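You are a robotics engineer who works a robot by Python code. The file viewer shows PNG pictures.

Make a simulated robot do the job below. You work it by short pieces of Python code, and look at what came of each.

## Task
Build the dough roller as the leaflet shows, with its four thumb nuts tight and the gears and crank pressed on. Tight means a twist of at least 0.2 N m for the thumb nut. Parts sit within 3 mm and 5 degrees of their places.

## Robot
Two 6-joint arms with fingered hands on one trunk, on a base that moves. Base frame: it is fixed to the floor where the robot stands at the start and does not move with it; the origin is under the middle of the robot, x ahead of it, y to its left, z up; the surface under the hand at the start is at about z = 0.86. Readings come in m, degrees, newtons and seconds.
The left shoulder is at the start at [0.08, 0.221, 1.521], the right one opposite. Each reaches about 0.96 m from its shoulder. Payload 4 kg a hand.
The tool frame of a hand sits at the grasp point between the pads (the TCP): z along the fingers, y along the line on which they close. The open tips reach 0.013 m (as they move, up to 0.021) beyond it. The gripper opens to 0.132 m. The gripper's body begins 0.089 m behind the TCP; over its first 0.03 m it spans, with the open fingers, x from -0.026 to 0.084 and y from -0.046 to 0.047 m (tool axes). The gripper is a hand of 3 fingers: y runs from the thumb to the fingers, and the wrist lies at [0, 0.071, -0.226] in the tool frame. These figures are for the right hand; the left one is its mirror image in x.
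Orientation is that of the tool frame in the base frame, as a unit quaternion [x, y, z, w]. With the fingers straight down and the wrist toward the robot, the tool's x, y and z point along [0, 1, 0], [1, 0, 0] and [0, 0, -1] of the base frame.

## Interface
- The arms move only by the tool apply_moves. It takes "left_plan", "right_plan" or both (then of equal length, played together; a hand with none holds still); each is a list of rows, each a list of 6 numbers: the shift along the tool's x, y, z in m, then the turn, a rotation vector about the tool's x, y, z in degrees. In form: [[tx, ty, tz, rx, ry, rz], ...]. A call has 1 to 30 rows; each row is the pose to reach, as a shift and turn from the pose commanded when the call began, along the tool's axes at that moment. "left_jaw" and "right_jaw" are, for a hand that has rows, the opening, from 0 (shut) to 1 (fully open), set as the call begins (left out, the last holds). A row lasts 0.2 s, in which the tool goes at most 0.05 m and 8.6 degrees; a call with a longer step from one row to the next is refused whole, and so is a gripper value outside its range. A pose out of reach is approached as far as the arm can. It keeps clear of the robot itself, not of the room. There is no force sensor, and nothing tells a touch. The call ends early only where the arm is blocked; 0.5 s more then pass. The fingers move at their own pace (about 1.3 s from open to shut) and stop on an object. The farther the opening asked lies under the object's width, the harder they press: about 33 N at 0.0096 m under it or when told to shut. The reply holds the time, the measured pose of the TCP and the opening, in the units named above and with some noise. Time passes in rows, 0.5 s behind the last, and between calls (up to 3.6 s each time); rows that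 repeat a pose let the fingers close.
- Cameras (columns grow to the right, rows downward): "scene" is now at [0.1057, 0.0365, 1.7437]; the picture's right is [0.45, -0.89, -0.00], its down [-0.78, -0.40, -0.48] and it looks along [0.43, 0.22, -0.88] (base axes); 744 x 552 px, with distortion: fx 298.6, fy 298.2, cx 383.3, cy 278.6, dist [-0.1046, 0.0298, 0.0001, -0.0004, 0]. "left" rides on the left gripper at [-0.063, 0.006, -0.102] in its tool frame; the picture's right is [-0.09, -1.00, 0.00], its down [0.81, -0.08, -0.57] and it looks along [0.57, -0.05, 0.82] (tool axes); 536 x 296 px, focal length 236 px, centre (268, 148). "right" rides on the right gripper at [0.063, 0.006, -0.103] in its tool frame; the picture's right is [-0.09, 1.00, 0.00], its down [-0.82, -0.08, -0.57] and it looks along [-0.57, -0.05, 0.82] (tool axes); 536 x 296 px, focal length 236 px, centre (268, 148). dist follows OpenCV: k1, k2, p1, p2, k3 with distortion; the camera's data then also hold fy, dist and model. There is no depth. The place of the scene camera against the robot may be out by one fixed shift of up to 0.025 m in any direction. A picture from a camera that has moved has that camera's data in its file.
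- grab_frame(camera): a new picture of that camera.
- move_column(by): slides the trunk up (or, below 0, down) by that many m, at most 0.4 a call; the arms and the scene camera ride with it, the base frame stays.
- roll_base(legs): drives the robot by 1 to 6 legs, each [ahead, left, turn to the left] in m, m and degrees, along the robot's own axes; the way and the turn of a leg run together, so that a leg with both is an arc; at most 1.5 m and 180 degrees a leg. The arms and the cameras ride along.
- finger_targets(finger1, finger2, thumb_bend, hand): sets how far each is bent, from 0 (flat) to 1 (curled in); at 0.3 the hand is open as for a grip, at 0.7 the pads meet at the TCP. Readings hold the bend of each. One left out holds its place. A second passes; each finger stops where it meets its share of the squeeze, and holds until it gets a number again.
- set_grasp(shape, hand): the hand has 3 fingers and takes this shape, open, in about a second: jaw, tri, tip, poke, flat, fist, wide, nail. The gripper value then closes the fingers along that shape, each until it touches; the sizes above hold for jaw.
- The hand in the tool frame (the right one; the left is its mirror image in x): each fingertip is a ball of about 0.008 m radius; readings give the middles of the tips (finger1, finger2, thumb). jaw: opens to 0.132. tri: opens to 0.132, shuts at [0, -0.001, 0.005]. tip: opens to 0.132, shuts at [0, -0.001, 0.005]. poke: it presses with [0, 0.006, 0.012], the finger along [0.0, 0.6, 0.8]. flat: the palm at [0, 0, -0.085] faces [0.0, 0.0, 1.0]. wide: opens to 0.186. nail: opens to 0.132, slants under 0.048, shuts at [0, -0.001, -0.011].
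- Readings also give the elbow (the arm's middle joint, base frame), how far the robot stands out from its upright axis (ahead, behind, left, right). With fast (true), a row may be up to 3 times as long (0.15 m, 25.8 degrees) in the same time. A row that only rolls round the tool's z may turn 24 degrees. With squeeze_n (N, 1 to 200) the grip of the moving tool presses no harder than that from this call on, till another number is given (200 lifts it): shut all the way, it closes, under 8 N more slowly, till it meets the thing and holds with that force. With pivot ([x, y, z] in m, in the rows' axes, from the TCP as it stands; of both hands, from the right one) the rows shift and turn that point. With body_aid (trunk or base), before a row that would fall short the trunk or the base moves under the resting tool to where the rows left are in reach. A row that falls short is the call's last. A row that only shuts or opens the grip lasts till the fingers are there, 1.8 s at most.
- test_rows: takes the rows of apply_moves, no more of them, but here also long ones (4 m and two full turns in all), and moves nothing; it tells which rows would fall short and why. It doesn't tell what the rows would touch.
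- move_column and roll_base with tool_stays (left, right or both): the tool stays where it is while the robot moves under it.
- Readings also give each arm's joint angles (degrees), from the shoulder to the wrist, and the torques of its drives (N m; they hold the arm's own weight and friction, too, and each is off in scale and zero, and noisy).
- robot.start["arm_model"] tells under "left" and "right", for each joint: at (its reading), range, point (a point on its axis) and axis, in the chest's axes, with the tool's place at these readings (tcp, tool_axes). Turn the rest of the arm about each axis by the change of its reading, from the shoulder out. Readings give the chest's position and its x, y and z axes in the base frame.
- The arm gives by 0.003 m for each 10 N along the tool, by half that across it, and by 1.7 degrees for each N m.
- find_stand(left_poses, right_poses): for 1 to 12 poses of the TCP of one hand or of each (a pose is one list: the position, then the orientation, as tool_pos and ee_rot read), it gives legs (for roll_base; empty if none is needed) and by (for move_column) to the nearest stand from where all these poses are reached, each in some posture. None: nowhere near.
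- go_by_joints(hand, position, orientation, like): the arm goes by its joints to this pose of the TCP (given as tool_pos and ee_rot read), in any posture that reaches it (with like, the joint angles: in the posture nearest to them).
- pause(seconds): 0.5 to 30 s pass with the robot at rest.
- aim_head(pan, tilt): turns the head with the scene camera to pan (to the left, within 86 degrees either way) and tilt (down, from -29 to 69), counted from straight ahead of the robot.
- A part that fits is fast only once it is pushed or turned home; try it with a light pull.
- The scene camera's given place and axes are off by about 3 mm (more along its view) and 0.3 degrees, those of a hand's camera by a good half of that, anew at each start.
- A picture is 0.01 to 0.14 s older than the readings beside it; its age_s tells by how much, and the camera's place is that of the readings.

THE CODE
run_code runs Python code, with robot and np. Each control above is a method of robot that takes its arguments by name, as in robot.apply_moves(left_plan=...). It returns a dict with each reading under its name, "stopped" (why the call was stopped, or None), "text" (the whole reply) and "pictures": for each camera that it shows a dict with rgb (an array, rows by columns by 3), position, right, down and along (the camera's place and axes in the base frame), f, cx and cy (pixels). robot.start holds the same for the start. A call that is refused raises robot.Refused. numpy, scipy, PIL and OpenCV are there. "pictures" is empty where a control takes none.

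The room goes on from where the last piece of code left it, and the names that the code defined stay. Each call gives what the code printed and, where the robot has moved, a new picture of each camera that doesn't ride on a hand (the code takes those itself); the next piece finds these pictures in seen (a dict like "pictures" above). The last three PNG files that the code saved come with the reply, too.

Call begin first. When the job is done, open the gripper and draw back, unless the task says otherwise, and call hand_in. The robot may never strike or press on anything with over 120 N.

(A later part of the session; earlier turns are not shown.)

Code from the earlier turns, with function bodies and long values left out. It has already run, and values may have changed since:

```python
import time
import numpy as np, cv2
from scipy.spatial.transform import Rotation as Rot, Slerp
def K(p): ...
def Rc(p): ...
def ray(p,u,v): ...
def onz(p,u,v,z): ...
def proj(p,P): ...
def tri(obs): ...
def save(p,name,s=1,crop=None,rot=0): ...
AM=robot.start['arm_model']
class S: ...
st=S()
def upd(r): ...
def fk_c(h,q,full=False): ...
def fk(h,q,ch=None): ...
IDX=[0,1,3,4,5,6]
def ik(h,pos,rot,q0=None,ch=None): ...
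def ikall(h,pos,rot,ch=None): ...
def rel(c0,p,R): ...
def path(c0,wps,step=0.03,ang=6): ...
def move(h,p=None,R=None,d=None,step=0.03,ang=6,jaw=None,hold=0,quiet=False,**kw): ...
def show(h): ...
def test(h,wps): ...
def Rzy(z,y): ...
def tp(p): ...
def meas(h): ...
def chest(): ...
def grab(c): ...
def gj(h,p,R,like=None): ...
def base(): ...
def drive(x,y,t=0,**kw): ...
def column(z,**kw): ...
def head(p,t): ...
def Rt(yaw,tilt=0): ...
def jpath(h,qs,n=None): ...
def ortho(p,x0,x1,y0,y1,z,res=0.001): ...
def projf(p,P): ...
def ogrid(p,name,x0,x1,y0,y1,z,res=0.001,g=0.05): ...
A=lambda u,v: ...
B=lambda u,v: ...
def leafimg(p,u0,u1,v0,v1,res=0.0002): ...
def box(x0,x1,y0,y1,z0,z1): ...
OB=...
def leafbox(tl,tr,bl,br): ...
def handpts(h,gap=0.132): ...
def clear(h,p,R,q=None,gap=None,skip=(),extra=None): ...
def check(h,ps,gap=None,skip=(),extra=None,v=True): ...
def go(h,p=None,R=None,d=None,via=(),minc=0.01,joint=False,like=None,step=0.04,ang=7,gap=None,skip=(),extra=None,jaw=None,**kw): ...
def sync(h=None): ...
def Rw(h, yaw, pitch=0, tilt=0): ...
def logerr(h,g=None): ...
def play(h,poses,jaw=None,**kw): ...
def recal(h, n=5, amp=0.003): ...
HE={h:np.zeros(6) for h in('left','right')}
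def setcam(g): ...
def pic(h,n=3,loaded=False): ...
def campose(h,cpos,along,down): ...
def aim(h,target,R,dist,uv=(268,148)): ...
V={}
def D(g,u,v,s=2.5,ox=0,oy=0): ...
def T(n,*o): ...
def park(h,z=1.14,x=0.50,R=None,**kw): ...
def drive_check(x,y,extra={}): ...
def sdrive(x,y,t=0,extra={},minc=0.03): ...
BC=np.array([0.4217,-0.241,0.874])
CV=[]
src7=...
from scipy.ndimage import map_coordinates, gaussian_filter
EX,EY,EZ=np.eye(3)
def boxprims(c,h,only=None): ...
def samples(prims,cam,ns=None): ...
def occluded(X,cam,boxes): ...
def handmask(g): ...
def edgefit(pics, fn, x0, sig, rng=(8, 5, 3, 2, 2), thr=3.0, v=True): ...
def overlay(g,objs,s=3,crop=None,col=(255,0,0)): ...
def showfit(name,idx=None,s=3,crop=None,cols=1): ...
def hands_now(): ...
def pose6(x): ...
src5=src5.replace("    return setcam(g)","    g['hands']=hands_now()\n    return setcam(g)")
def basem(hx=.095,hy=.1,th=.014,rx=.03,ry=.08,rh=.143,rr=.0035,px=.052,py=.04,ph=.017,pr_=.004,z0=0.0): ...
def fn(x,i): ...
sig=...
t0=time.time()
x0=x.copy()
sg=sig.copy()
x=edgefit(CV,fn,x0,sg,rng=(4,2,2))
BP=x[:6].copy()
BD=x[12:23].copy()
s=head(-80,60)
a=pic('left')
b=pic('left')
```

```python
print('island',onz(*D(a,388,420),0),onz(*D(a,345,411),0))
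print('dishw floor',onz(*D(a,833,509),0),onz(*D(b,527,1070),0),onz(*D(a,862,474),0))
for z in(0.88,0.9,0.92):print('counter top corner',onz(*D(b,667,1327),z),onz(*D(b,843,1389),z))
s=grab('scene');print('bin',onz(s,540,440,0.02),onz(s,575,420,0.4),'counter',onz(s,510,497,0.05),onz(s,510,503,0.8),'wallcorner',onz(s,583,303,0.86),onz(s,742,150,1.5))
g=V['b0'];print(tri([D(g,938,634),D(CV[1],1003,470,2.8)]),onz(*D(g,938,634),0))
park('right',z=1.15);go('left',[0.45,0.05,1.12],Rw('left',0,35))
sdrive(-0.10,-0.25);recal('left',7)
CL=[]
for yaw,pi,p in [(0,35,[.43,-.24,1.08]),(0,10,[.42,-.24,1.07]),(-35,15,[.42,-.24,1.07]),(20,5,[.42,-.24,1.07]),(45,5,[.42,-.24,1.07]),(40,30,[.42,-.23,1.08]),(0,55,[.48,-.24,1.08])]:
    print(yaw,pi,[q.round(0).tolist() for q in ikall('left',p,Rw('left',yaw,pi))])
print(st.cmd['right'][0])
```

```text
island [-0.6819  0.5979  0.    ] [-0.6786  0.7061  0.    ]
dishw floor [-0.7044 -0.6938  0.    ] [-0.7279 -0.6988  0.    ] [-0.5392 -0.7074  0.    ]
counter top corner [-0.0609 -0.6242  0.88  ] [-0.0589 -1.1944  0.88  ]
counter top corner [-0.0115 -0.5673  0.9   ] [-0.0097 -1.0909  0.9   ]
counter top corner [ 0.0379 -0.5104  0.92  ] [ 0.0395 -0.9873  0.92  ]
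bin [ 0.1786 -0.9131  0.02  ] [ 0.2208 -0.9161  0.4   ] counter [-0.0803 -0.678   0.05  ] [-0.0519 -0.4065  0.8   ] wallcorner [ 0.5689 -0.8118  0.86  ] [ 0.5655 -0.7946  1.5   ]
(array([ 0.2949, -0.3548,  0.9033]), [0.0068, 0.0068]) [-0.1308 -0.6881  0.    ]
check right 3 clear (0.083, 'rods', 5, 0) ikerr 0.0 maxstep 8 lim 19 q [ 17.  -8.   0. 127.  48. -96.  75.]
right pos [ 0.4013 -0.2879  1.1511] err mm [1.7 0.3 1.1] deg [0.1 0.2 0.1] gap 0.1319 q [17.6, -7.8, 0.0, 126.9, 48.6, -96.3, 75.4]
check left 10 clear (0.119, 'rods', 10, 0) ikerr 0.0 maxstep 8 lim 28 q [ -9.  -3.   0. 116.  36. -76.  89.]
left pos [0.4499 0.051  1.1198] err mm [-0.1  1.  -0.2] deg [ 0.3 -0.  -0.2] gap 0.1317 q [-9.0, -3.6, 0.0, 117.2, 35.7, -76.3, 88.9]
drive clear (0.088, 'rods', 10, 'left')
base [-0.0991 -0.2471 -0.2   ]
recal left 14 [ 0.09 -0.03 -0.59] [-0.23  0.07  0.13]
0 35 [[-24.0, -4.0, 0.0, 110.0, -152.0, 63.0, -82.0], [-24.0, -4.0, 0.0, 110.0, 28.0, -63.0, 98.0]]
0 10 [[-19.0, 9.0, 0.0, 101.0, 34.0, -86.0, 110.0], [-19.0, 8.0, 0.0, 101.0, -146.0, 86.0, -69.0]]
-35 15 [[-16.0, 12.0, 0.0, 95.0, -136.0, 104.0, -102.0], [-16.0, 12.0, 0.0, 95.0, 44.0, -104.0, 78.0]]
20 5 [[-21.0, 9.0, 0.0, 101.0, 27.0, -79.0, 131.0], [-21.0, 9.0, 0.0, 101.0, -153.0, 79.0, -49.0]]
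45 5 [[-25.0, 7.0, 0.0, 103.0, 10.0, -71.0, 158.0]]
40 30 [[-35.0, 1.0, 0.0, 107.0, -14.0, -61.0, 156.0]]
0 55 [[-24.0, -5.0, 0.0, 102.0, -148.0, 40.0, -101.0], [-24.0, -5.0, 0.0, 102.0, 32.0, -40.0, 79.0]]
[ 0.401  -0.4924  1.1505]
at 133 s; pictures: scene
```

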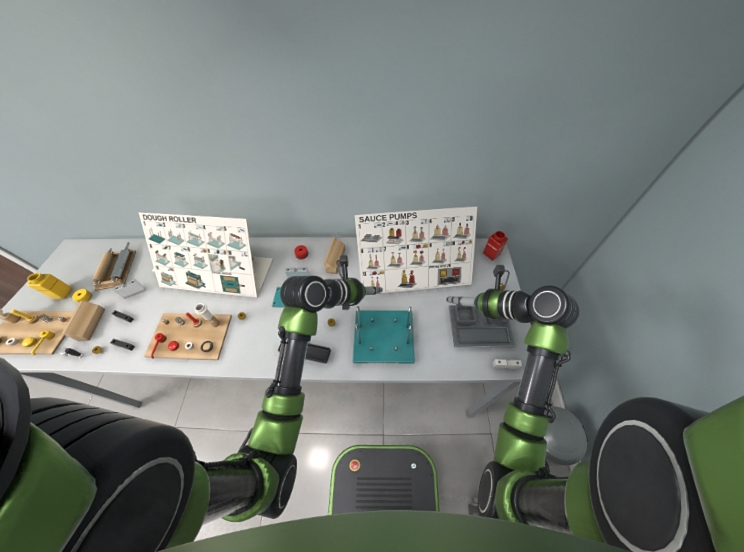

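```python
OB['rwall']=box(-1,1,-1.5,-1.2,0,2.5);OB['counter']=box(-2,-.05,-1.3,-.64,0,.9);OB['rack']=box(-2,-.1,-1.3,-.72,0,1.15)
for yaw,pi,p in [(0,35,[.43,-.24,1.08]),(-35,15,[.42,-.24,1.07]),(0,10,[.42,-.24,1.07]),(20,5,[.42,-.24,1.07]),(45,5,[.42,-.24,1.07]),(40,30,[.42,-.23,1.08]),(0,55,[.48,-.24,1.08])]:
    go('left',p,Rw('left',yaw,pi));CL.append(pic('left'))
go('left',[0.45,0.0,1.12],Rw('left',0,35))
def fnL(x,i):
    g=dict(CL[i]);HE['left']=np.r_[x[6:9],np.radians(x[9:12])];setcam(g)
    d=x[12+6*i:18+6*i];g['position']=g['position']+d[:3];Rr=Rot.from_rotvec(np.radians(d[3:]))
    for k in('right','down','along'):g[k]=Rr.apply(g[k])
    return g,[(basem(*BD),*pose6(x),[])]
x0=np.r_[BP,np.zeros(6),np.zeros(6*len(CL))]
sg=np.r_[.003,.003,.001,.15,.15,.5,[.002]*3,[.3]*3,np.tile([.0004]*3+[.08]*3,len(CL))]
x=edgefit(CL,fnL,x0,sg,rng=(7,4,2,2));print(x[:12].round(5),st.fit['sd'][:12].round(5));print((x[12:].reshape(-1,6)*[1e3,1e3,1e3,1,1,1]).round(2))
HE['left']=np.r_[x[6:9],np.radians(x[9:12])]
recal('right')
R=Rw('right',0,35)
go('right',[0.40,-0.60,0.99],R);V['w2']=pic('right')
go('right',[0.48,-0.55,0.99],R);V['tray']=pic('right')
go('right',[0.56,-0.68,0.99],R);V['bg']=pic('right')
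save(np.vstack([V['w2']['rgb'],V['tray']['rgb'],V['bg']['rgb']]),'a.png',2)
```

```text
check left 3 clear (0.041, 'rods', 5, 2) ikerr 0.0 maxstep 5 lim 32 q [-24.  -4.   0. 110.  28. -63.  98.]
left pos [ 0.4301 -0.2394  1.0803] err mm [0.1 0.6 0.3] deg [ 0.4  0.1 -0.1] gap 0.1317 q [-24.2, -4.2, 0.0, 111.0, 26.9, -63.1, 98.3]
check left 6 clear (0.034, 'rods', 5, 5) ikerr 0.0 maxstep 8 lim 11 q [ -15.   12.    0.   96.   44. -104.   78.]
left pos [ 0.4195 -0.2402  1.0706] err mm [-0.5 -0.2  0.6] deg [-0.2  0.   0. ] gap 0.1317 q [-15.7, 11.2, 0.0, 96.8, 44.2, -104.7, 78.1]
check left 6 clear (0.034, 'rods', 5, 0) ikerr 0.0 maxstep 6 lim 14 q [-19.   8.   0. 101.  34. -86. 111.]
left pos [ 0.42   -0.2401  1.0703] err mm [ 0.  -0.1  0.3] deg [ 0.  -0.2  0. ] gap 0.1317 q [-19.7, 7.8, 0.0, 101.9, 34.1, -86.1, 110.8]
check left 3 clear (0.035, 'rods', 5, 0) ikerr 0.0 maxstep 7 lim 32 q [-21.   9.   0. 101.  27. -79. 131.]
left pos [ 0.4199 -0.2393  1.0689] err mm [-0.1  0.7 -1.1] deg [-0.   0.2 -0.1] gap 0.1317 q [-21.2, 7.9, 0.0, 102.1, 26.6, -79.4, 131.5]
check left 4 clear (0.037, 'rods', 5, 0) ikerr 0.0 maxstep 7 lim 14 q [-25.   7.   0. 103.  10. -71. 158.]
left pos [ 0.4198 -0.2405  1.0704] err mm [-0.2 -0.5  0.4] deg [ 0. -0. -0.] gap 0.1317 q [-25.3, 6.5, 0.0, 103.9, 9.5, -71.2, 158.4]
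check left 4 clear (0.042, 'rods', 10, 0) ikerr 0.0 maxstep 6 lim 15 q [-35.   1.   0. 107. -14. -61. 156.]
left pos [ 0.4202 -0.2313  1.0798] err mm [ 0.2 -1.3 -0.2] deg [0.  0.1 0. ] gap 0.1317 q [-35.8, 0.6, 0.0, 107.7, -14.0, -61.8, 155.9]
check left 7 clear (0.037, 'rods', 5, 3) ikerr 0.0 maxstep 15 lim 23 q [-24.  -5.   0. 102.  32. -39.  79.]
left pos [ 0.4798 -0.2385  1.0788] err mm [-0.2  1.5 -1.2] deg [-0.2  0.2  0. ] gap 0.1317 q [-24.3, -5.8, 0.0, 103.3, 31.2, -39.6, 79.7]
check left 7 clear (0.052, 'rods', 5, 0) ikerr 0.0 maxstep 8 lim 24 q [ 16.  -2.   0. 115.  48. -91.  72.]
left pos [0.4507 0.0009 1.1213] err mm [0.7 0.9 1.3] deg [-0.2 -0.1  0.2] gap 0.1317 q [16.3, -2.1, 0.0, 115.6, 48.0, -91.5, 71.7]
fit n 3023 median px 0.14 inl 0.94
[ 0.4237 -0.2408  0.8757  0.0814 -0.0409  0.1072  0.001  -0.001  -0.0001 -0.1401  0.0994 -0.1827] [0.0004 0.0005 0.0005 0.0618 0.0726 0.116  0.0004 0.0004 0.0005 0.0753 0.0662 0.113 ]
[[-0.24  0.06  0.06  0.17 -0.03 -0.  ]
 [ 0.07 -0.05  0.24 -0.11  0.08 -0.07]
 [ 0.22  0.06  0.03  0.07 -0.07  0.05]
 [-0.31  0.21 -0.66  0.04  0.   -0.03]
 [ 0.16 -0.25  0.08 -0.06 -0.05 -0.06]
 [ 0.18  0.06  0.38 -0.01 -0.05  0.04]
 [-0.1  -0.11 -0.25 -0.11  0.15  0.07]]
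recal right 10 [-0.61  3.   -0.63] [-0.07 -0.04  0.05]
check right 5 clear (0.076, 'tray', 5, 4) ikerr 0.0 maxstep 7 lim 20 q [ 35.  -4.   0.  95.  51. -91.  44.]
right pos [ 0.3996 -0.6013  0.9912] err mm [-0.4 -1.3  1.2] deg [0.1 0.3 0.2] gap 0.1319 q [35.2, -4.3, 0.0, 96.2, 51.2, -92.1, 43.6]
check right 3 clear (0.076, 'tray', 5, 0) ikerr 0.0 maxstep 5 lim 27 q [ 22.   3.   0.  87.  50. -81.  51.]
right pos [ 0.4816 -0.5509  0.9902] err mm [ 1.6 -0.9  0.2] deg [-0.1  0.   0.1] gap 0.1319 q [22.5, 2.8, 0.0, 88.3, 50.4, -81.5, 50.9]
check right 4 clear (0.076, 'tray', 5, 0) ikerr 0.0 maxstep 10 lim 31 q [ 32.  26.   0.  56.  51. -83.  38.]
right pos [ 0.5622 -0.6808  0.9912] err mm [ 2.2 -0.8  1.2] deg [ 0.1 -0.2  0.2] gap 0.1319 q [32.3, 25.5, 0.0, 57.2, 51.7, -83.7, 38.0]
at 154 s; pictures: scene, a.png
```

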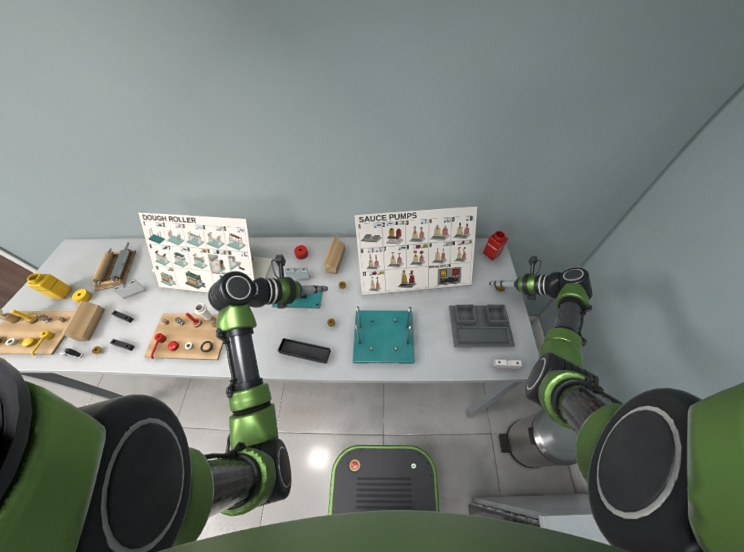

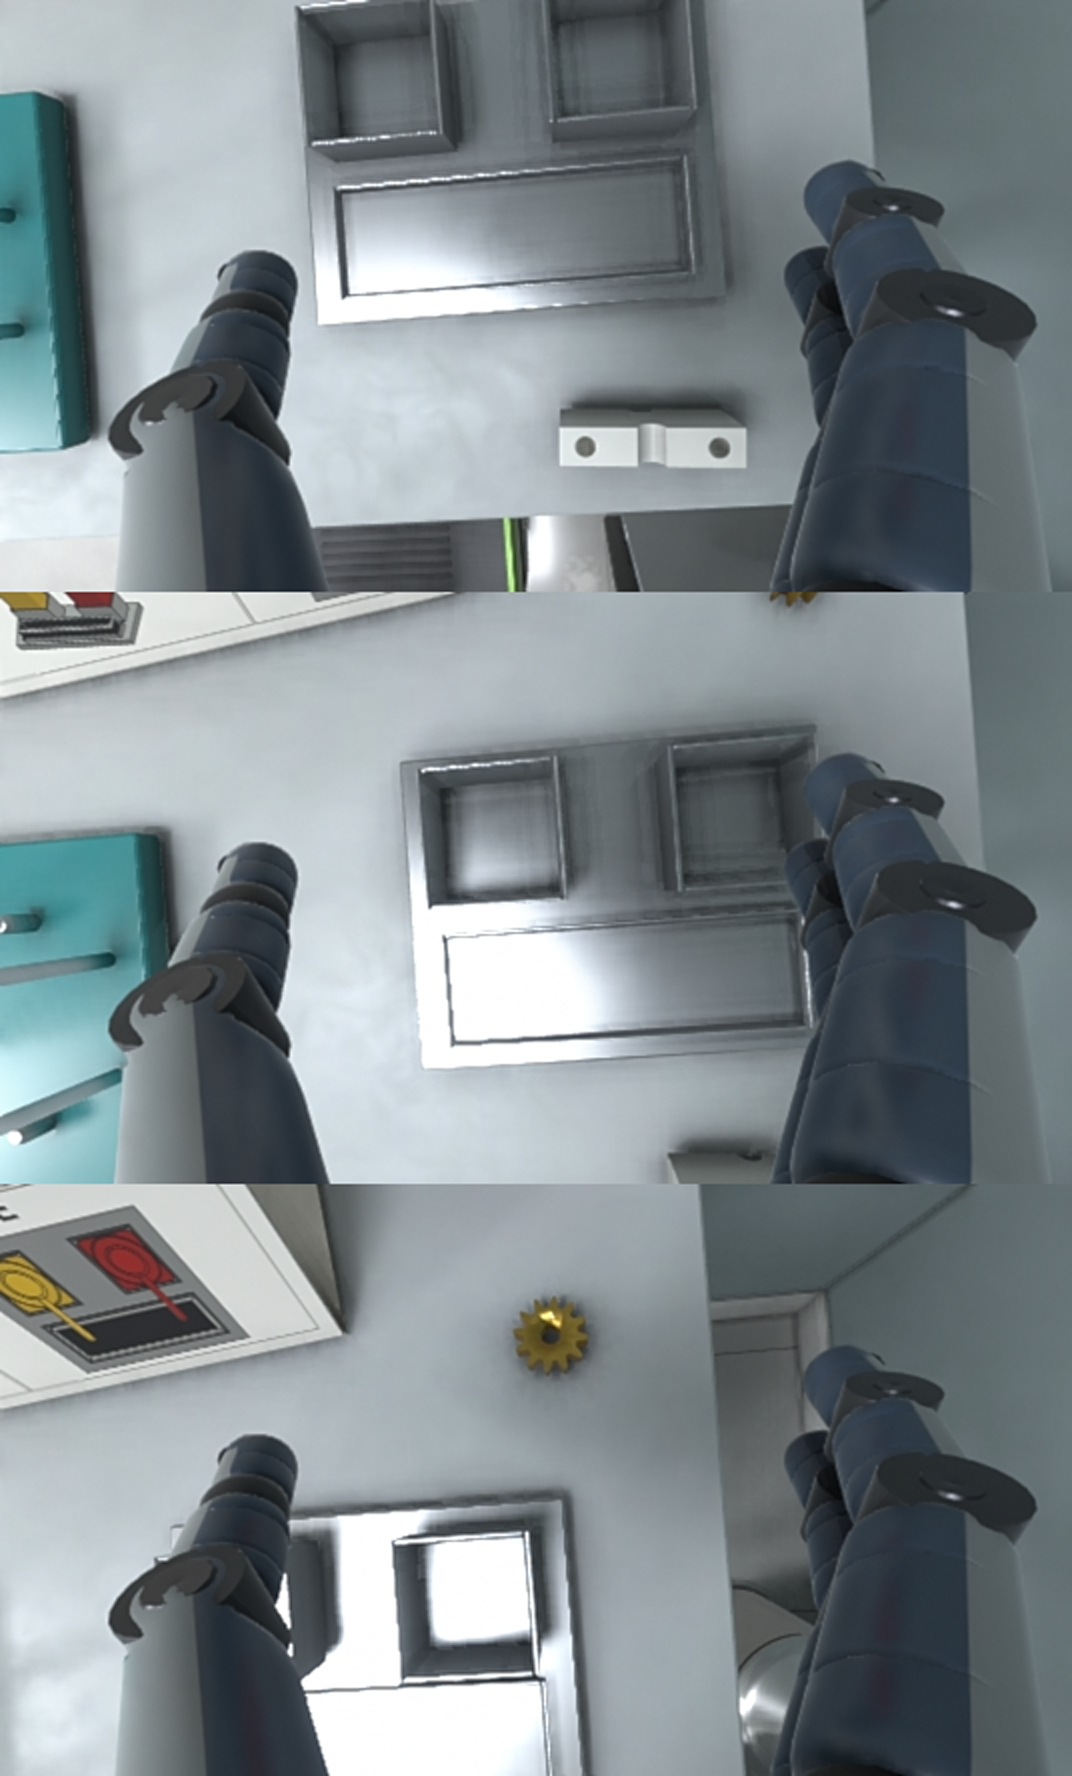

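```python
a,b,c=V['w2'],V['tray'],V['bg']
def D2(g,u,v): return (g,(u+.5)/2-.5,(v%592+.5)/2-.5)
T('pocket',D2(a,442,133),D2(b,566,897));T('pocket',D2(a,312,143),D2(b,431,906));T('pocket2',D2(a,552,121),D2(b,679,889),D2(c,402,1684))
T('tray NL',D2(a,319,324),D2(b,424,1068));T('tray FR',D2(b,815,727),D2(c,563,1499))
print('gear',onz(*D2(c,550,1335),0.87));print('w2',onz(*D2(a,585,446),0.894),onz(*D2(a,719,447),0.894))
def blockm(H,notch_top=True,L=.042,W=.009,r=.0045,nw=.0055):
    P=[]
    for p in boxprims([0,0,-H/2],[L,W,H/2]):
        if abs(p[1][0]-p[2][0])>.05: 
            P+=[(p[0],p[1],np.r_[-nw,p[1][1:]],p[3],p[4]),(p[0],np.r_[nw,p[2][1:]],p[2],p[3],p[4])]
        else: P.append(p)
    P+=[('circ',[s*.03,0,0],EZ,r) for s in(-1,1)]
    return P
def fitobj(pics,model,x0,sig,oc=lambda x:[],**kw):
    def fn(x,i): return pics[i],[(model(x[6:]),*pose6(x),oc(x[6:]))]
    return edgefit(pics,fn,x0,sig,**kw)
bm=lambda d:blockm(d[0],True,d[1],d[2],d[3])
for n,pics,x0 in(('cap1',[V['crank'],V['caps']],[.4771,.742,.879,0,0,71.8,.018]),('gray1',[V['gray'],V['white'],V['roll']],[.5855,.7537,.921,0,0,-61,.06]),('white1',[V['gray'],V['white']],[.712,.688,.895,0,0,0,.034])):
    x=fitobj(pics,bm,x0+[.042,.009,.0045],[.003,.003,.003,0,0,3,.003,.001,.001,.001]);print(n,x.round(5),st.fit['sd'].round(4))
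OB['tray']=box(.385,.55,-.675,-.465,.86,.875);OB['pockets']=box(.465,.545,-.665,-.47,.86,.897)
for z in(.935,.969):
  for roll in(0,20,35,50,180,160,145):
    for by in(-.28,):
      ch=(chest()[0]+[0,by-base()[1],0],chest()[1])
      R=Rzy([0,1,0],[np.cos(np.radians(roll)),0,np.sin(np.radians(roll))]);p=np.array([.423,-.345,z])
      print(z,roll,[(q.round(0).tolist(),clear('right',p,R,None,.04,skip=('rods',))) for q in ikall('right',p,R,ch)])
```

```text
pocket [ 0.4686 -0.5577  0.9008] [0.0004, 0.0004]
pocket [ 0.4692 -0.4979  0.9012] [0.0008, 0.0008]
pocket2 [ 0.4681 -0.6073  0.9026] [0.0008, 0.0011, 0.0015]
tray NL [ 0.3868 -0.4803  0.8731] [0.0007, 0.0007]
tray FR [ 0.5426 -0.6859  0.8693] [0.0002, 0.0002]
gear [ 0.6259 -0.6853  0.87  ]
w2 [ 0.3237 -0.6114  0.894 ] [ 0.3199 -0.6711  0.894 ]
fit n 188 median px 0.17 inl 0.85
cap1 [ 0.4781  0.7419  0.8759  0.      0.     71.9495  0.0182  0.042   0.0091  0.0045] [0.0001 0.0001 0.0003 0.     0.     0.1235 0.0005 0.0002 0.0001 0.0001]
fit n 192 median px 0.19 inl 0.82
gray1 [  0.5862   0.7528   0.9201   0.       0.     -61.7296   0.0583   0.042    0.0089   0.0047] [0.0001 0.0001 0.0003 0.     0.     0.123  0.0006 0.0001 0.0001 0.0001]
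fit n 194 median px 0.24 inl 0.89
white1 [0.7133 0.6885 0.8945 0.     0.     1.458  0.033  0.0419 0.0089 0.0044] [0.0001 0.0001 0.0005 0.     0.     0.1549 0.0009 0.0001 0.0001 0.0001]
0.935 0 []
0.935 20 []
0.935 35 []
0.935 50 []
0.935 180 []
0.935 160 []
0.935 145 [([10.0, 26.0, 0.0, 14.0, -86.0, 58.0, -18.0], (-0.007, 'tray', 17)), ([10.0, 26.0, 0.0, 14.0, 94.0, -58.0, 162.0], (-0.007, 'tray', 17))]
0.969 0 []
0.969 20 []
0.969 35 []
0.969 50 []
0.969 180 [([10.0, 23.0, 0.0, 19.0, -67.0, 71.0, -52.0], (0.008, 'tray', 17)), ([10.0, 23.0, 0.0, 19.0, 113.0, -71.0, 128.0], (0.008, 'tray', 17))]
0.969 160 [([10.0, 15.0, 0.0, 39.0, -84.0, 60.0, -19.0], (0.013, 'tray', 17)), ([10.0, 15.0, 0.0, 39.0, 96.0, -60.0, 161.0], (0.013, 'tray', 17))]
0.969 145 [([10.0, 13.0, 0.0, 44.0, -97.0, 58.0, 3.0], (0.023, 'tray', 17))]
at 154 s; pictures: none, as the robot has not moved
```

```python
def CH(bx,by,z,t=0): return (np.array([bx+.004,by,z]),Rot.from_euler('z',t,degrees=True).as_matrix())
for roll in(0,30,60,90,150):
  for cz in(1.3,1.45):
    for bx,by in((-.1,-.28),(0,-.28),(-.1,-.1)):
      R=Rzy([0,1,0],[np.cos(np.radians(roll)),0,np.sin(np.radians(roll))]);p=np.array([.423,-.345,.935]);ch=CH(bx,by,cz)
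      print(roll,cz,bx,by,[(q.round(0).astype(int).tolist(),fk('right',q,ch)[2][3].round(2).tolist()) for q in ikall('right',p,R,ch)])
```

```text
0 1.3 -0.1 -0.28 []
0 1.3 0 -0.28 []
0 1.3 -0.1 -0.1 []
0 1.45 -0.1 -0.28 []
0 1.45 0 -0.28 []
0 1.45 -0.1 -0.1 []
30 1.3 -0.1 -0.28 []
30 1.3 0 -0.28 []
30 1.3 -0.1 -0.1 []
30 1.45 -0.1 -0.28 []
30 1.45 0 -0.28 []
30 1.45 -0.1 -0.1 []
60 1.3 -0.1 -0.28 []
60 1.3 0 -0.28 []
60 1.3 -0.1 -0.1 []
60 1.45 -0.1 -0.28 [([8, 19, 0, 58, 48, -107, -82], [0.14, -0.52, 1.11]), ([8, 19, 0, 58, -132, 107, 98], [0.14, -0.52, 1.11])]
60 1.45 0 -0.28 [([10, 2, 0, 81, 49, -112, -79], [0.13, -0.51, 1.08]), ([10, 2, 0, 81, -131, 112, 101], [0.13, -0.51, 1.08])]
60 1.45 -0.1 -0.1 [([27, 33, 0, 36, 35, -113, -103], [0.19, -0.43, 1.16]), ([27, 33, 0, 36, -145, 113, 77], [0.19, -0.43, 1.16])]
90 1.3 -0.1 -0.28 [([9, 11, 0, 96, 53, -108, -82], [0.09, -0.52, 0.94]), ([9, 11, 0, 96, -127, 108, 98], [0.09, -0.52, 0.94])]
90 1.3 0 -0.28 [([11, -3, 0, 113, 54, -111, -81], [0.1, -0.5, 0.92]), ([11, -3, 0, 113, -126, 111, 99], [0.1, -0.5, 0.92])]
90 1.3 -0.1 -0.1 []
90 1.45 -0.1 -0.28 [([9, 12, 0, 70, 49, -91, -102], [0.09, -0.52, 1.09]), ([9, 12, 0, 70, -131, 91, 78], [0.09, -0.52, 1.09])]
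90 1.45 0 -0.28 [([11, -4, 0, 89, 49, -95, -101], [0.09, -0.5, 1.07]), ([11, -4, 0, 89, -131, 95, 79], [0.09, -0.5, 1.07])]
90 1.45 -0.1 -0.1 [([29, 24, 0, 53, 43, -102, -120], [0.14, -0.41, 1.12]), ([29, 24, 0, 53, -137, 102, 60], [0.14, -0.41, 1.12])]
150 1.3 -0.1 -0.28 [([10, 1, 0, 102, 64, -71, -134], [0.03, -0.51, 0.93]), ([10, 1, 0, 102, -116, 71, 46], [0.03, -0.51, 0.93])]
150 1.3 0 -0.28 [([14, -14, 0, 117, 66, -74, -135], [0.03, -0.49, 0.93]), ([14, -14, 0, 117, -114, 74, 45], [0.03, -0.49, 0.93])]
150 1.3 -0.1 -0.1 [([33, 12, 0, 89, 71, -91, -145], [0.07, -0.38, 0.94]), ([33, 12, 0, 89, -109, 91, 35], [0.07, -0.38, 0.94])]
150 1.45 -0.1 -0.28 [([10, 4, 0, 74, 75, -62, -160], [0.04, -0.51, 1.08]), ([10, 4, 0, 74, -105, 62, 20], [0.04, -0.51, 1.08])]
150 1.45 0 -0.28 [([14, -12, 0, 90, 74, -65, -160], [0.04, -0.49, 1.08]), ([14, -12, 0, 90, -106, 65, 20], [0.04, -0.49, 1.08])]
150 1.45 -0.1 -0.1 [([33, 16, 0, 59, 72, -82, -170], [0.09, -0.4, 1.1]), ([33, 16, 0, 59, -108, 82, 10], [0.09, -0.4, 1.1])]
at 154 s; pictures: none, as the robot has not moved
```

```python
OB['pockets']=box(.465,.545,-.67,-.49,.86,.903)
park('right',z=1.12,x=0.55)
def jaw(h,v,n=1,**kw):
    r=play(h,[st.cmd[h]]*n,jaw=v,**kw);return r
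FT={};ims=[]
for sh in('jaw','tri','tip','nail'):
    upd(robot.set_grasp(shape=sh,hand='right'))
    for v in(1,.7,.5,.35,.25,.15,.05):
        jaw('right',v);FT[sh,v]=np.array(st.r['right_fingertips']);print(sh,v,st.r['right_finger_gap'],(FT[sh,v]*1000).round(1).tolist(),st.r['right_bend'])
        if v==.25: ims.append(grab('right')['rgb'])
upd(robot.set_grasp(shape='jaw',hand='right'))
save(np.vstack([np.hstack(ims[:2]),np.hstack(ims[2:])]),'a.png',1.4)
```

```text
check right 7 clear (0.094, 'pockets', 10, 0) ikerr 0.0 maxstep 11 lim 25 q [ 14.  -2.   0. 115.  47. -90.  73.]
right pos [ 0.4521 -0.4867  1.1216] err mm [1.1 0.3 1.6] deg [ 0.1 -0.2  0.2] gap 0.1319 q [15.0, -2.4, 0.0, 116.0, 47.4, -90.7, 72.7]
jaw 1 0.1319 [[12.5, 73.1, 5.5], [-12.1, 74.0, 5.7], [0.4, -74.3, 4.3]] [0.3, 0.3, 0.3]
jaw 0.7 0.0919 [[12.7, 53.8, 5.2], [-11.9, 54.1, 4.4], [-0.3, -55.5, 3.8]] [0.42, 0.42, 0.42]
jaw 0.5 0.0647 [[11.9, 40.6, 5.3], [-12.1, 40.5, 4.8], [0.3, -41.8, 3.8]] [0.51, 0.51, 0.5]
jaw 0.35 0.0383 [[11.4, 26.4, 4.8], [-12.2, 25.9, 5.1], [-0.5, -25.3, 3.1]] [0.59, 0.59, 0.59]
jaw 0.25 0.0326 [[11.6, 23.9, 4.7], [-12.1, 23.7, 4.9], [-0.3, -25.0, 3.0]] [0.61, 0.61, 0.6]
jaw 0.15 0.0197 [[12.7, 18.0, 4.9], [-12.2, 18.3, 5.5], [-1.2, -18.8, 4.8]] [0.64, 0.64, 0.64]
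jaw 0.05 0.0058 [[11.8, 11.7, 5.2], [-11.5, 10.8, 5.5], [0.1, -9.6, 4.0]] [0.69, 0.69, 0.69]
tri 1 0.132 [[11.7, 74.5, 4.9], [-12.0, 74.6, 4.6], [0.1, -74.5, 3.2]] [0.3, 0.3, 0.28]
tri 0.7 0.0914 [[12.1, 54.1, 4.9], [-12.6, 53.8, 4.9], [-0.1, -55.1, 3.2]] [0.42, 0.42, 0.42]
tri 0.5 0.065 [[12.1, 40.7, 5.7], [-12.2, 39.6, 4.7], [-0.2, -41.6, 4.0]] [0.51, 0.51, 0.5]
tri 0.35 0.0433 [[12.2, 29.9, 4.2], [-11.4, 29.8, 5.6], [0.8, -31.3, 3.5]] [0.57, 0.57, 0.57]
tri 0.25 0.0319 [[11.6, 23.1, 5.0], [-12.0, 22.9, 5.3], [0.3, -23.7, 3.0]] [0.61, 0.61, 0.6]
tri 0.15 0.0188 [[11.8, 16.7, 5.3], [-11.3, 17.2, 4.9], [-0.2, -18.4, 3.9]] [0.64, 0.64, 0.65]
tri 0.05 0.0079 [[12.0, 9.2, 4.4], [-11.8, 8.5, 3.9], [0.4, -8.3, 2.0]] [0.7, 0.7, 0.69]
tip 1 0.1322 [[12.2, 73.6, 4.5], [-11.3, 74.4, 4.5], [-0.2, -74.8, 4.1]] [0.3, 0.3, 0.3]
tip 0.7 0.0905 [[12.5, 52.6, 5.0], [-12.7, 53.1, 5.2], [0.7, -54.8, 4.1]] [0.43, 0.43, 0.43]
tip 0.5 0.0644 [[12.1, 39.7, 4.9], [-12.2, 40.7, 5.0], [0.2, -40.6, 4.1]] [0.51, 0.51, 0.5]
tip 0.35 0.0464 [[11.9, 30.8, 5.1], [-12.4, 30.8, 5.3], [-0.5, -32.0, 3.9]] [0.56, 0.56, 0.56]
tip 0.25 0.034 [[12.3, 24.3, 5.7], [-11.7, 24.0, 5.0], [0.2, -25.5, 3.0]] [0.6, 0.6, 0.6]
tip 0.15 0.0192 [[12.1, 17.1, 5.2], [-11.4, 16.6, 4.6], [-0.1, -17.6, 3.5]] [0.64, 0.64, 0.64]
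tip 0.05 0.0058 [[12.4, 10.4, 5.0], [-11.7, 9.5, 5.4], [0.3, -10.9, 4.1]] [0.69, 0.69, 0.68]
nail 1 0.131 [[11.6, 73.8, 6.9], [-12.1, 74.2, 6.0], [0.0, -74.4, 4.0]] [0.3, 0.3, 0.31]
nail 0.7 0.0905 [[12.1, 54.5, 4.8], [-12.1, 54.3, 5.0], [0.4, -54.1, 4.2]] [0.42, 0.42, 0.43]
nail 0.5 0.0669 [[12.2, 39.6, 1.4], [-11.9, 40.4, 2.6], [-0.4, -42.0, 1.4]] [0.51, 0.51, 0.48]
nail 0.35 0.0455 [[12.3, 31.3, -10.6], [-12.3, 30.9, -11.0], [-0.5, -31.9, -12.1]] [0.6, 0.6, 0.48]
nail 0.25 0.0311 [[11.5, 23.3, -12.3], [-12.2, 22.3, -11.6], [0.7, -22.9, -12.5]] [0.66, 0.66, 0.48]
nail 0.15 0.0192 [[11.8, 17.0, -10.6], [-11.9, 17.0, -11.2], [0.4, -16.7, -12.5]] [0.7, 0.7, 0.5]
nail 0.05 0.0068 [[11.8, 10.6, -12.3], [-12.4, 10.4, -12.0], [0.1, -9.6, -13.4]] [0.74, 0.74, 0.57]
at 192 s; pictures: scene, a.png
```

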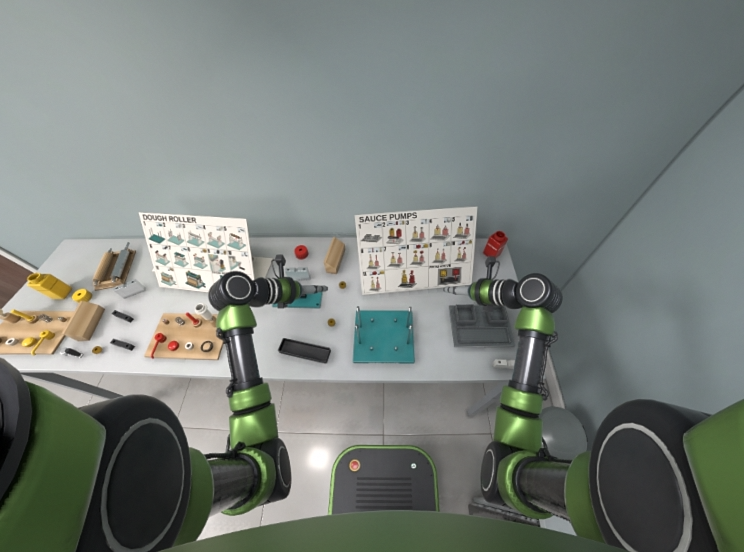

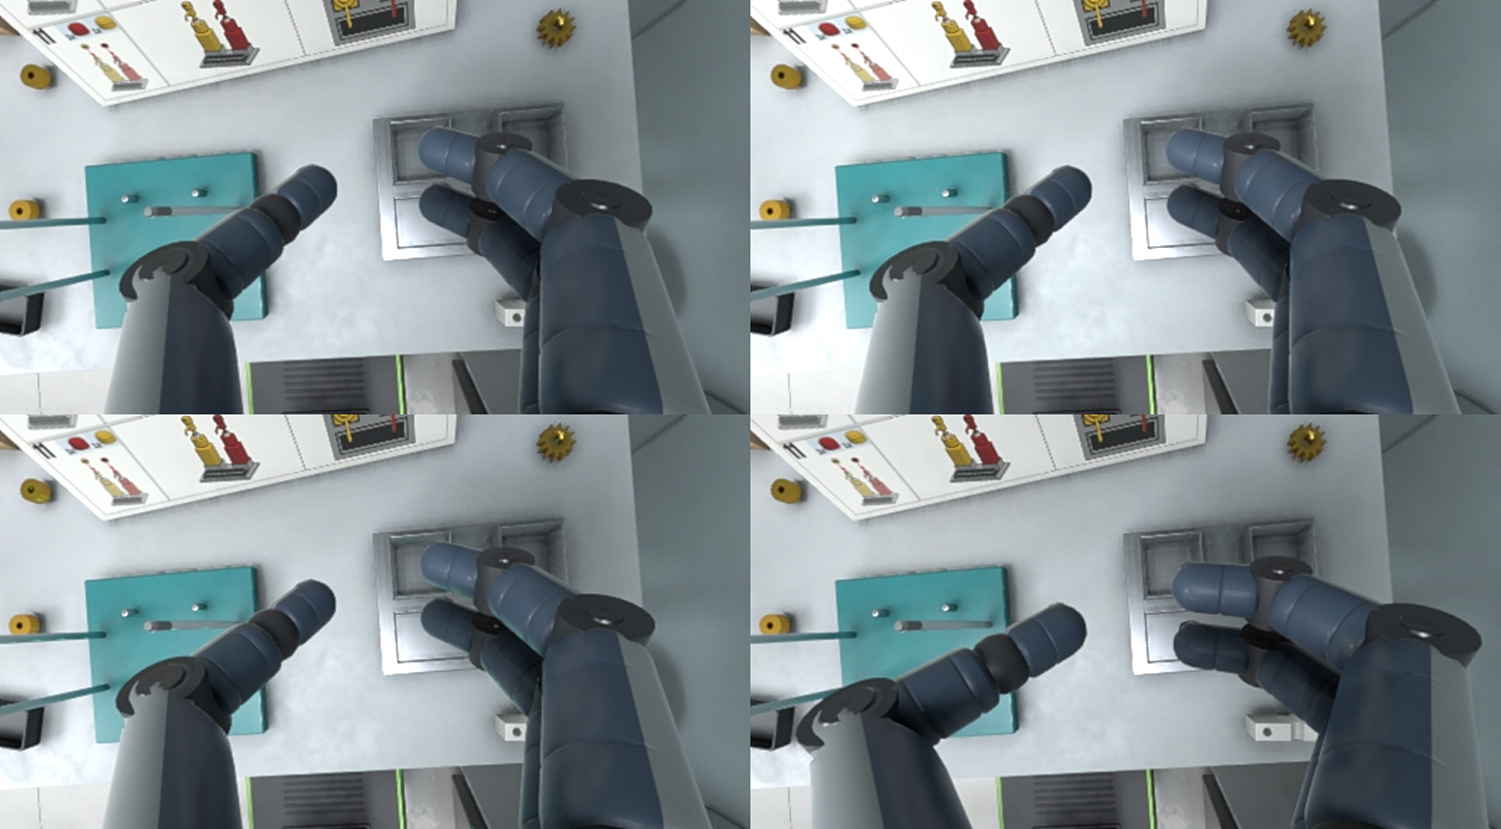

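```python
g=pic('right');p,R=g['tool']
def inx(u,v,x):
    r=R.inv().apply(ray(g,u,v));o=R.inv().apply(g['position']-p);return o+r*(x-o[0])/r[0]
print('.25:',inx(502/1.4,146/1.4,.020),inx(604/1.4,203/1.4,.023),inx(168/1.4,265/1.4,.011),inx(278/1.4,215/1.4,.005))
print('1:',inx(1117/2.5,256/2.5,.020),inx(1190/2.5,376/2.5,.023),inx(225/2.5,500/2.5,.011),inx(308/2.5,385/2.5,.005))
src8=r'''
def fingerchain(t,sg):
    g=abs(t[1]);k=np.clip((g-.024)/.05,-.4,1.8)
    return np.array([[t[0],t[1],t[2],.0085],[t[0],sg*(g+.016-.011*k),t[2]-.012-.006*k,.0105],[t[0],sg*(.052+.016*k),-.034-.006*k,.013],[t[0],sg*.036,-.092,.0135]])
def chainpts(c,n):
    return np.vstack([a+np.outer(np.arange(n*m)/(n*m),b-a) for a,b,m in zip(c,c[1:],(1,1,2))]+[c[-1:]])
def handpts(h,gap=0.132):
    m=1 if h=='right' else -1;g=gap/2+.008;P=[]
    for x,sg in((.012,1),(-.012,1),(0,-1)): P.append(chainpts(fingerchain([x*m,sg*g,.005],sg),2))
    P.append([[0,.02,-.115,.028],[0,-.02,-.115,.028],[.066*m,.006,-.11,.022],[.05*m,.015,-.155,.02],[0,.015,-.155,.045],[0,.04,-.185,.05],[0,.071,-.226,.05]])
    return np.vstack(P)
def handmask(g,grow=1.08):
    m=np.zeros(g['rgb'].shape[:2],np.uint8)
    for h,(p,R),tips in g.get('hands',[]):
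        for t,sg in zip(tips,(1,1,-1)):
            C=chainpts(fingerchain(t,sg),8);X=p+R.apply(C[:,:3]);z=(X-g['position'])@g['along'];uv=projf(g,X);dist=np.linalg.norm(X-g['position'],axis=1)
            for (u,v),zz,r,dd in zip(uv,z,C[:,3],dist):
                if zz>0.02 and abs(u)<3000 and abs(v)<3000: cv2.circle(m,(int(round(u)),int(round(v))),int(r/zz*g['f']*grow*(dd/zz)**.5)+1,1,-1)
    return m
def CH(bx,by,z,t=0): return (np.array([bx+.004,by,z]),Rot.from_euler('z',t,degrees=True).as_matrix())
def stands(h,poses,xs,ys,zs=(1.58,),like=[0,10,0,90,40,-90,100],top=6):
    out=[];rg=np.array(AM[h]['range'])
    for bx in xs:
      for by in ys:
        for cz in zs:
            ch=CH(bx,by,cz);q=np.array(like,float);ml=999;Q=[]
            for p,R in poses:
                q,e=ik(h,p,R,q,ch);mg=np.minimum(q-rg[:,0],rg[:,1]-q)[IDX].min()
                ml=min(ml,mg if e<1 else -e,q[1]+22+10,(q[3]-25));Q.append(q.round(0).astype(int).tolist())
                if ml<-50:break
            out.append((round(ml,1),round(bx,3),round(by,3),cz,Q[0],Q[-1]))
    out.sort(reverse=True)
    for o in out[:top]:print(o)
    return out
def blockm(H,L=.042,W=.009,r=.0045,nw=.006):
    P=[]
    for p in boxprims([0,0,-H/2],[L,W,H/2]):
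        if abs(p[1][0]-p[2][0])>.05: 
            P+=[(p[0],p[1],np.r_[-nw,p[1][1:]],p[3],p[4]),(p[0],np.r_[nw,p[2][1:]],p[2],p[3],p[4])]
        else: P.append(p)
    P+=[('circ',[s*.03,0,0],EZ,r) for s in(-1,1)]
    return P
def fitobj(pics,model,x0,sig,oc=lambda x:[],**kw):
    def fn(x,i): return pics[i],[(model(x[6:]),*pose6(x),oc(x[6:]))]
    return edgefit(pics,fn,x0,sig,**kw)
'''
open('h8.py','w').write(src8);exec(src8)
im=g['rgb'].copy();mk=handmask(g);im[cv2.Canny(mk*255,50,100)>0]=[255,0,0]
g2=dict(g);g2['rgb']=ims[0];g2['hands']=[('right',g['tool'],FT['jaw',.25])];im2=ims[0].copy();im2[cv2.Canny(handmask(g2)*255,50,100)>0]=[255,0,0]
save(np.hstack([im,im2]),'a.png',1.3)
R=Rw('right',-90,0)
_=stands('right',[([.68,.092,.914],R),([.68,.092,1.05],R)],(0,.07,.14),(.4,.5,.6))
_=stands('right',[([.423,-.161,1.085],Rw('right',0,0)),([.423,-.161,.928],Rw('right',0,0)),([.423,-.321,1.085],Rw('right',0,0)),([.423,-.321,.928],Rw('right',0,0))],(-.25,-.17,-.1),(-.2,-.1,0))
```

```text
.25: [ 0.02    0.0376 -0.0147] [ 0.023   0.0461 -0.0487] [ 0.011  -0.0487 -0.045 ] [ 0.005  -0.0299 -0.0192]
1: [ 0.02    0.0688 -0.0191] [ 0.023   0.0551 -0.0523] [ 0.011  -0.0565 -0.0491] [ 0.005  -0.0657 -0.0153]
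(np.float64(29.5), 0.14, 0.6, 1.58, [36, 18, 0, 62, 30, -50, 130], [36, 16, 0, 87, 24, -71, 143])
(np.float64(18.1), 0.14, 0.5, 1.58, [26, 9, 0, 74, 22, -48, 145], [26, 8, 0, 98, 17, -70, 154])
(np.float64(15.7), 0.07, 0.6, 1.58, [32, 31, 0, 41, 31, -41, 130], [32, 26, 0, 73, 22, -65, 145])
(np.float64(15.7), 0.07, 0.5, 1.58, [22, 21, 0, 58, 21, -43, 147], [22, 18, 0, 84, 15, -66, 156])
(np.float64(4.8), 0.14, 0.4, 1.58, [13, 4, 0, 81, 11, -46, 163], [12, 4, 0, 104, 9, -68, 167])
(np.float64(3.4), 0.07, 0.4, 1.58, [11, 15, 0, 66, 10, -42, 164], [11, 14, 0, 91, 7, -65, 169])
(np.float64(14.2), -0.17, -0.2, 1.58, [-20, 27, 0, 76, 37, -88, 114], [-3, 24, 0, 56, 41, -80, 86])
(np.float64(11.1), -0.1, -0.2, 1.58, [-23, 17, 0, 92, 36, -91, 120], [-4, 11, 0, 75, 40, -84, 90])
(np.float64(7.4), -0.17, -0.1, 1.58, [-10, 23, 0, 83, 40, -96, 108], [8, 24, 0, 55, 40, -87, 77])
(np.float64(3.2), -0.1, -0.1, 1.58, [-11, 13, 0, 98, 40, -99, 112], [9, 11, 0, 74, 39, -92, 80])
(np.float64(2.2), -0.17, 0, 1.58, [1, 22, 0, 85, 41, -104, 100], [18, 30, 0, 46, 38, -91, 67])
(-11.5, -0.1, 0, 1.58, [1, 11, 0, 100, 42, -107, 103], [21, 16, 0, 67, 37, -98, 70])
at 192 s; pictures: a.png
```

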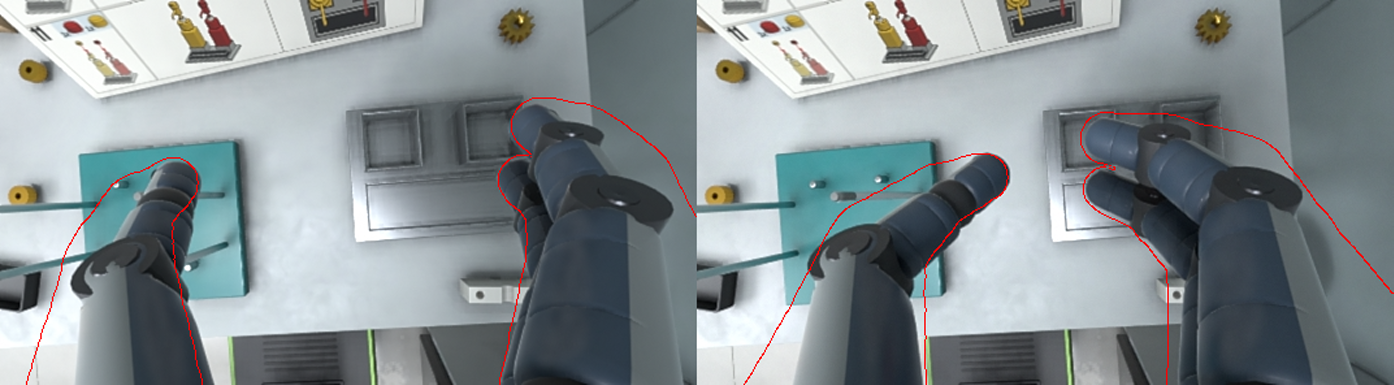

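```python
src8=src8.replace("[t[0],sg*(g+.016-.011*k),t[2]-.012-.006*k,.0105],[t[0],sg*(.052+.016*k),-.034-.006*k,.013],[t[0],sg*.036,-.092,.0135]","[t[0],sg*(g+(.013 if sg>0 else .008)-.017*k),t[2]-.021-.001*k,.0105],[t[0],sg*(.047+.009*k),-.047-.004*k,.013],[t[0],sg*.034,-.092,.0125]")
open('h8.py','w').write(src8);exec(src8)
park('right',z=1.17,x=0.46);park('left',z=1.2,x=0.42)
sdrive(0.12,0.58)
go('right',[0.67,0.10,1.2],Rw('right',-50,15))
go('right',[0.68,0.092,1.02],Rw('right',-90,0),jaw=0.6);recal('right')
P1=[pic('right')]
go('right',[0.69,0.11,0.985]);P1.append(pic('right'))
save(np.vstack([p['rgb'] for p in P1]),'a.png',2)
```

```text
check right 3 clear (0.134, 'rods', 18, 0) ikerr 0.0 maxstep 6 lim 13 q [ 19. -12.   0. 134.  49. -99.  77.]
right pos [ 0.3616 -0.4886  1.17  ] err mm [ 0.6 -1.6  0. ] deg [ 0.1 -0.2  0.1] gap 0.1318 q [19.9, -12.6, 0.0, 134.7, 50.0, -99.5, 76.1]
check left 4 clear (0.132, 'rods', 18, 0) ikerr 0.0 maxstep 7 lim 5 q [  23.  -15.    0.  142.   52. -105.   79.]
left pos [ 0.3219 -0.0064  1.202 ] err mm [1.  0.5 2. ] deg [-0.1 -0.1  0.1] gap 0.1317 q [23.5, -15.7, 0.0, 143.1, 52.6, -105.1, 78.5]
drive clear (0.131, 'rods', 9, 'right')
base [0.1108 0.5814 1.2   ]
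check right 8 clear (0.064, 'leaf1', 18, 5) ikerr 0.0 maxstep 6 lim 14 q [ 34.  21.   0. 105.  34. -98. 115.]
right pos [0.6701 0.1011 1.2011] err mm [0.1 1.1 1.1] deg [ 0.  0. -0.] gap 0.1318 q [35.1, 20.9, 0.0, 106.4, 34.9, -98.8, 114.7]
check right 7 clear (0.073, 'leaf1', 18, 1) ikerr 0.0 maxstep 5 lim 21 q [ 33.  18.   0.  80.  22. -65. 144.]
right pos [0.6803 0.0936 1.0214] err mm [0.3 1.6 1.4] deg [-0.1 -0.1 -0.2] gap 0.079 q [33.6, 17.7, 0.0, 80.7, 22.4, -64.8, 144.0]
recal right 10 [0.23 1.51 0.04] [-0.11 -0.12 -0.03]
check right 1 clear (0.069, 'rcap', 18, 0) ikerr 0.0 maxstep 7 lim 28 q [ 31.  18.   0.  74.  22. -58. 144.]
right pos [0.6902 0.1104 0.9844] err mm [ 0.2  0.4 -0.6] deg [-0.1 -0.  -0. ] gap 0.0791 q [31.4, 17.8, 0.0, 74.7, 22.3, -58.5, 143.6]
at 208 s; pictures: scene, a.png
```

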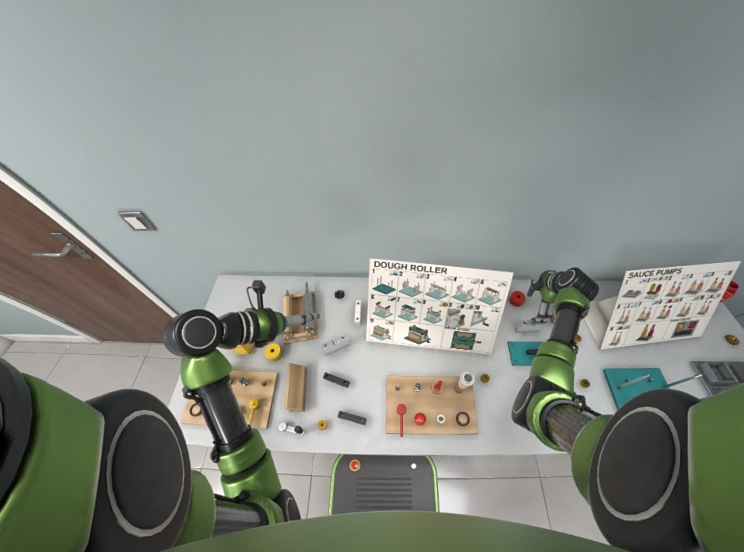

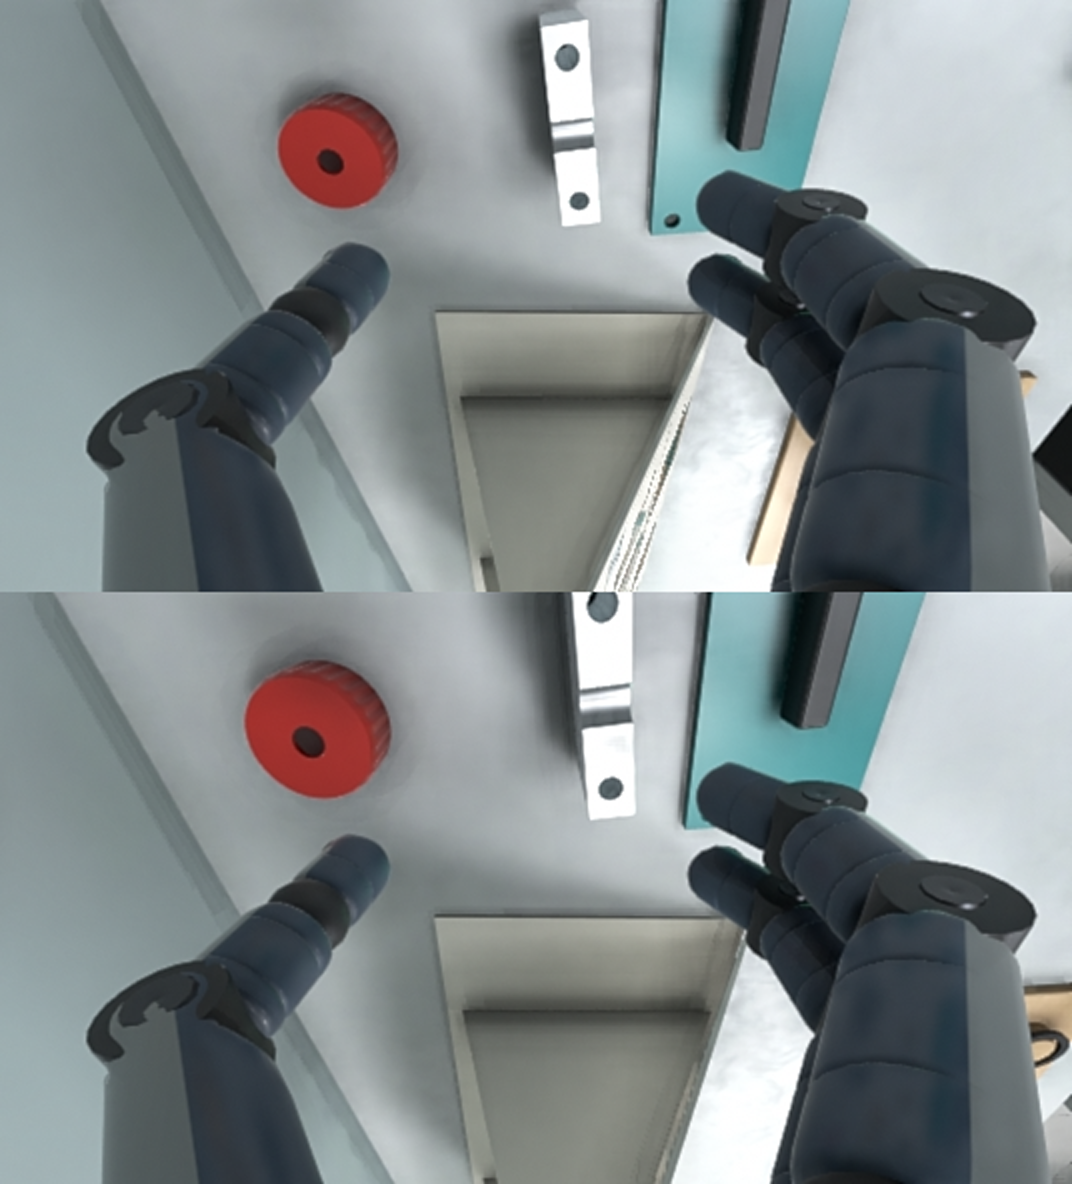

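```python
go('right',[0.72,0.08,0.99],Rw('right',-90,15));P1.append(pic('right'))
h1=T('h1',D2(P1[0],567,57),D2(P1[1],602,605));h2=T('h2',D2(P1[0],579,201),D2(P1[1],610,788))
h1=onz(*D2(P1[0],567,57),.92);h2=onz(*D2(P1[0],579,201),.92);c=(h1+h2)/2;d=h1-h2;print(c,np.linalg.norm(d))
x=fitobj(P1,lambda d:blockm(d[0],r=d[1]),np.r_[c,0,0,np.degrees(np.arctan2(d[1],d[0])),.059,.0045],[.003,.003,.003,0,0,3,.003,.001],rng=(5,3,2,2));print(x.round(5),st.fit['sd'].round(4));G=x
showfit('a.png',[0,2],3,(150,0,400,200),2)
```

```text
check right 3 clear (0.052, 'leaf1', 31, 2) ikerr 0.0 maxstep 5 lim 26 q [ 27.  21.   0.  70.   8. -49. 146.]
right pos [0.7203 0.0785 0.9912] err mm [ 0.3 -1.5  1.2] deg [ 0.1  0.1 -0.2] gap 0.0791 q [27.0, 20.3, 0.0, 70.8, 7.9, -49.5, 145.8]
h1 [0.6658 0.0612 0.9173] [0.0001, 0.0001]
h2 [0.6635 0.1207 0.9192] [0.0, 0.0]
[0.6648 0.0906 0.92  ] 0.05970961908814851
fit n 226 median px 0.25 inl 0.85
[  0.6648   0.0908   0.9195   0.       0.     -87.4678   0.058    0.0046] [0.0001 0.0001 0.0004 0.     0.     0.094  0.001  0.0001]
at 209 s; pictures: scene, a.png
```

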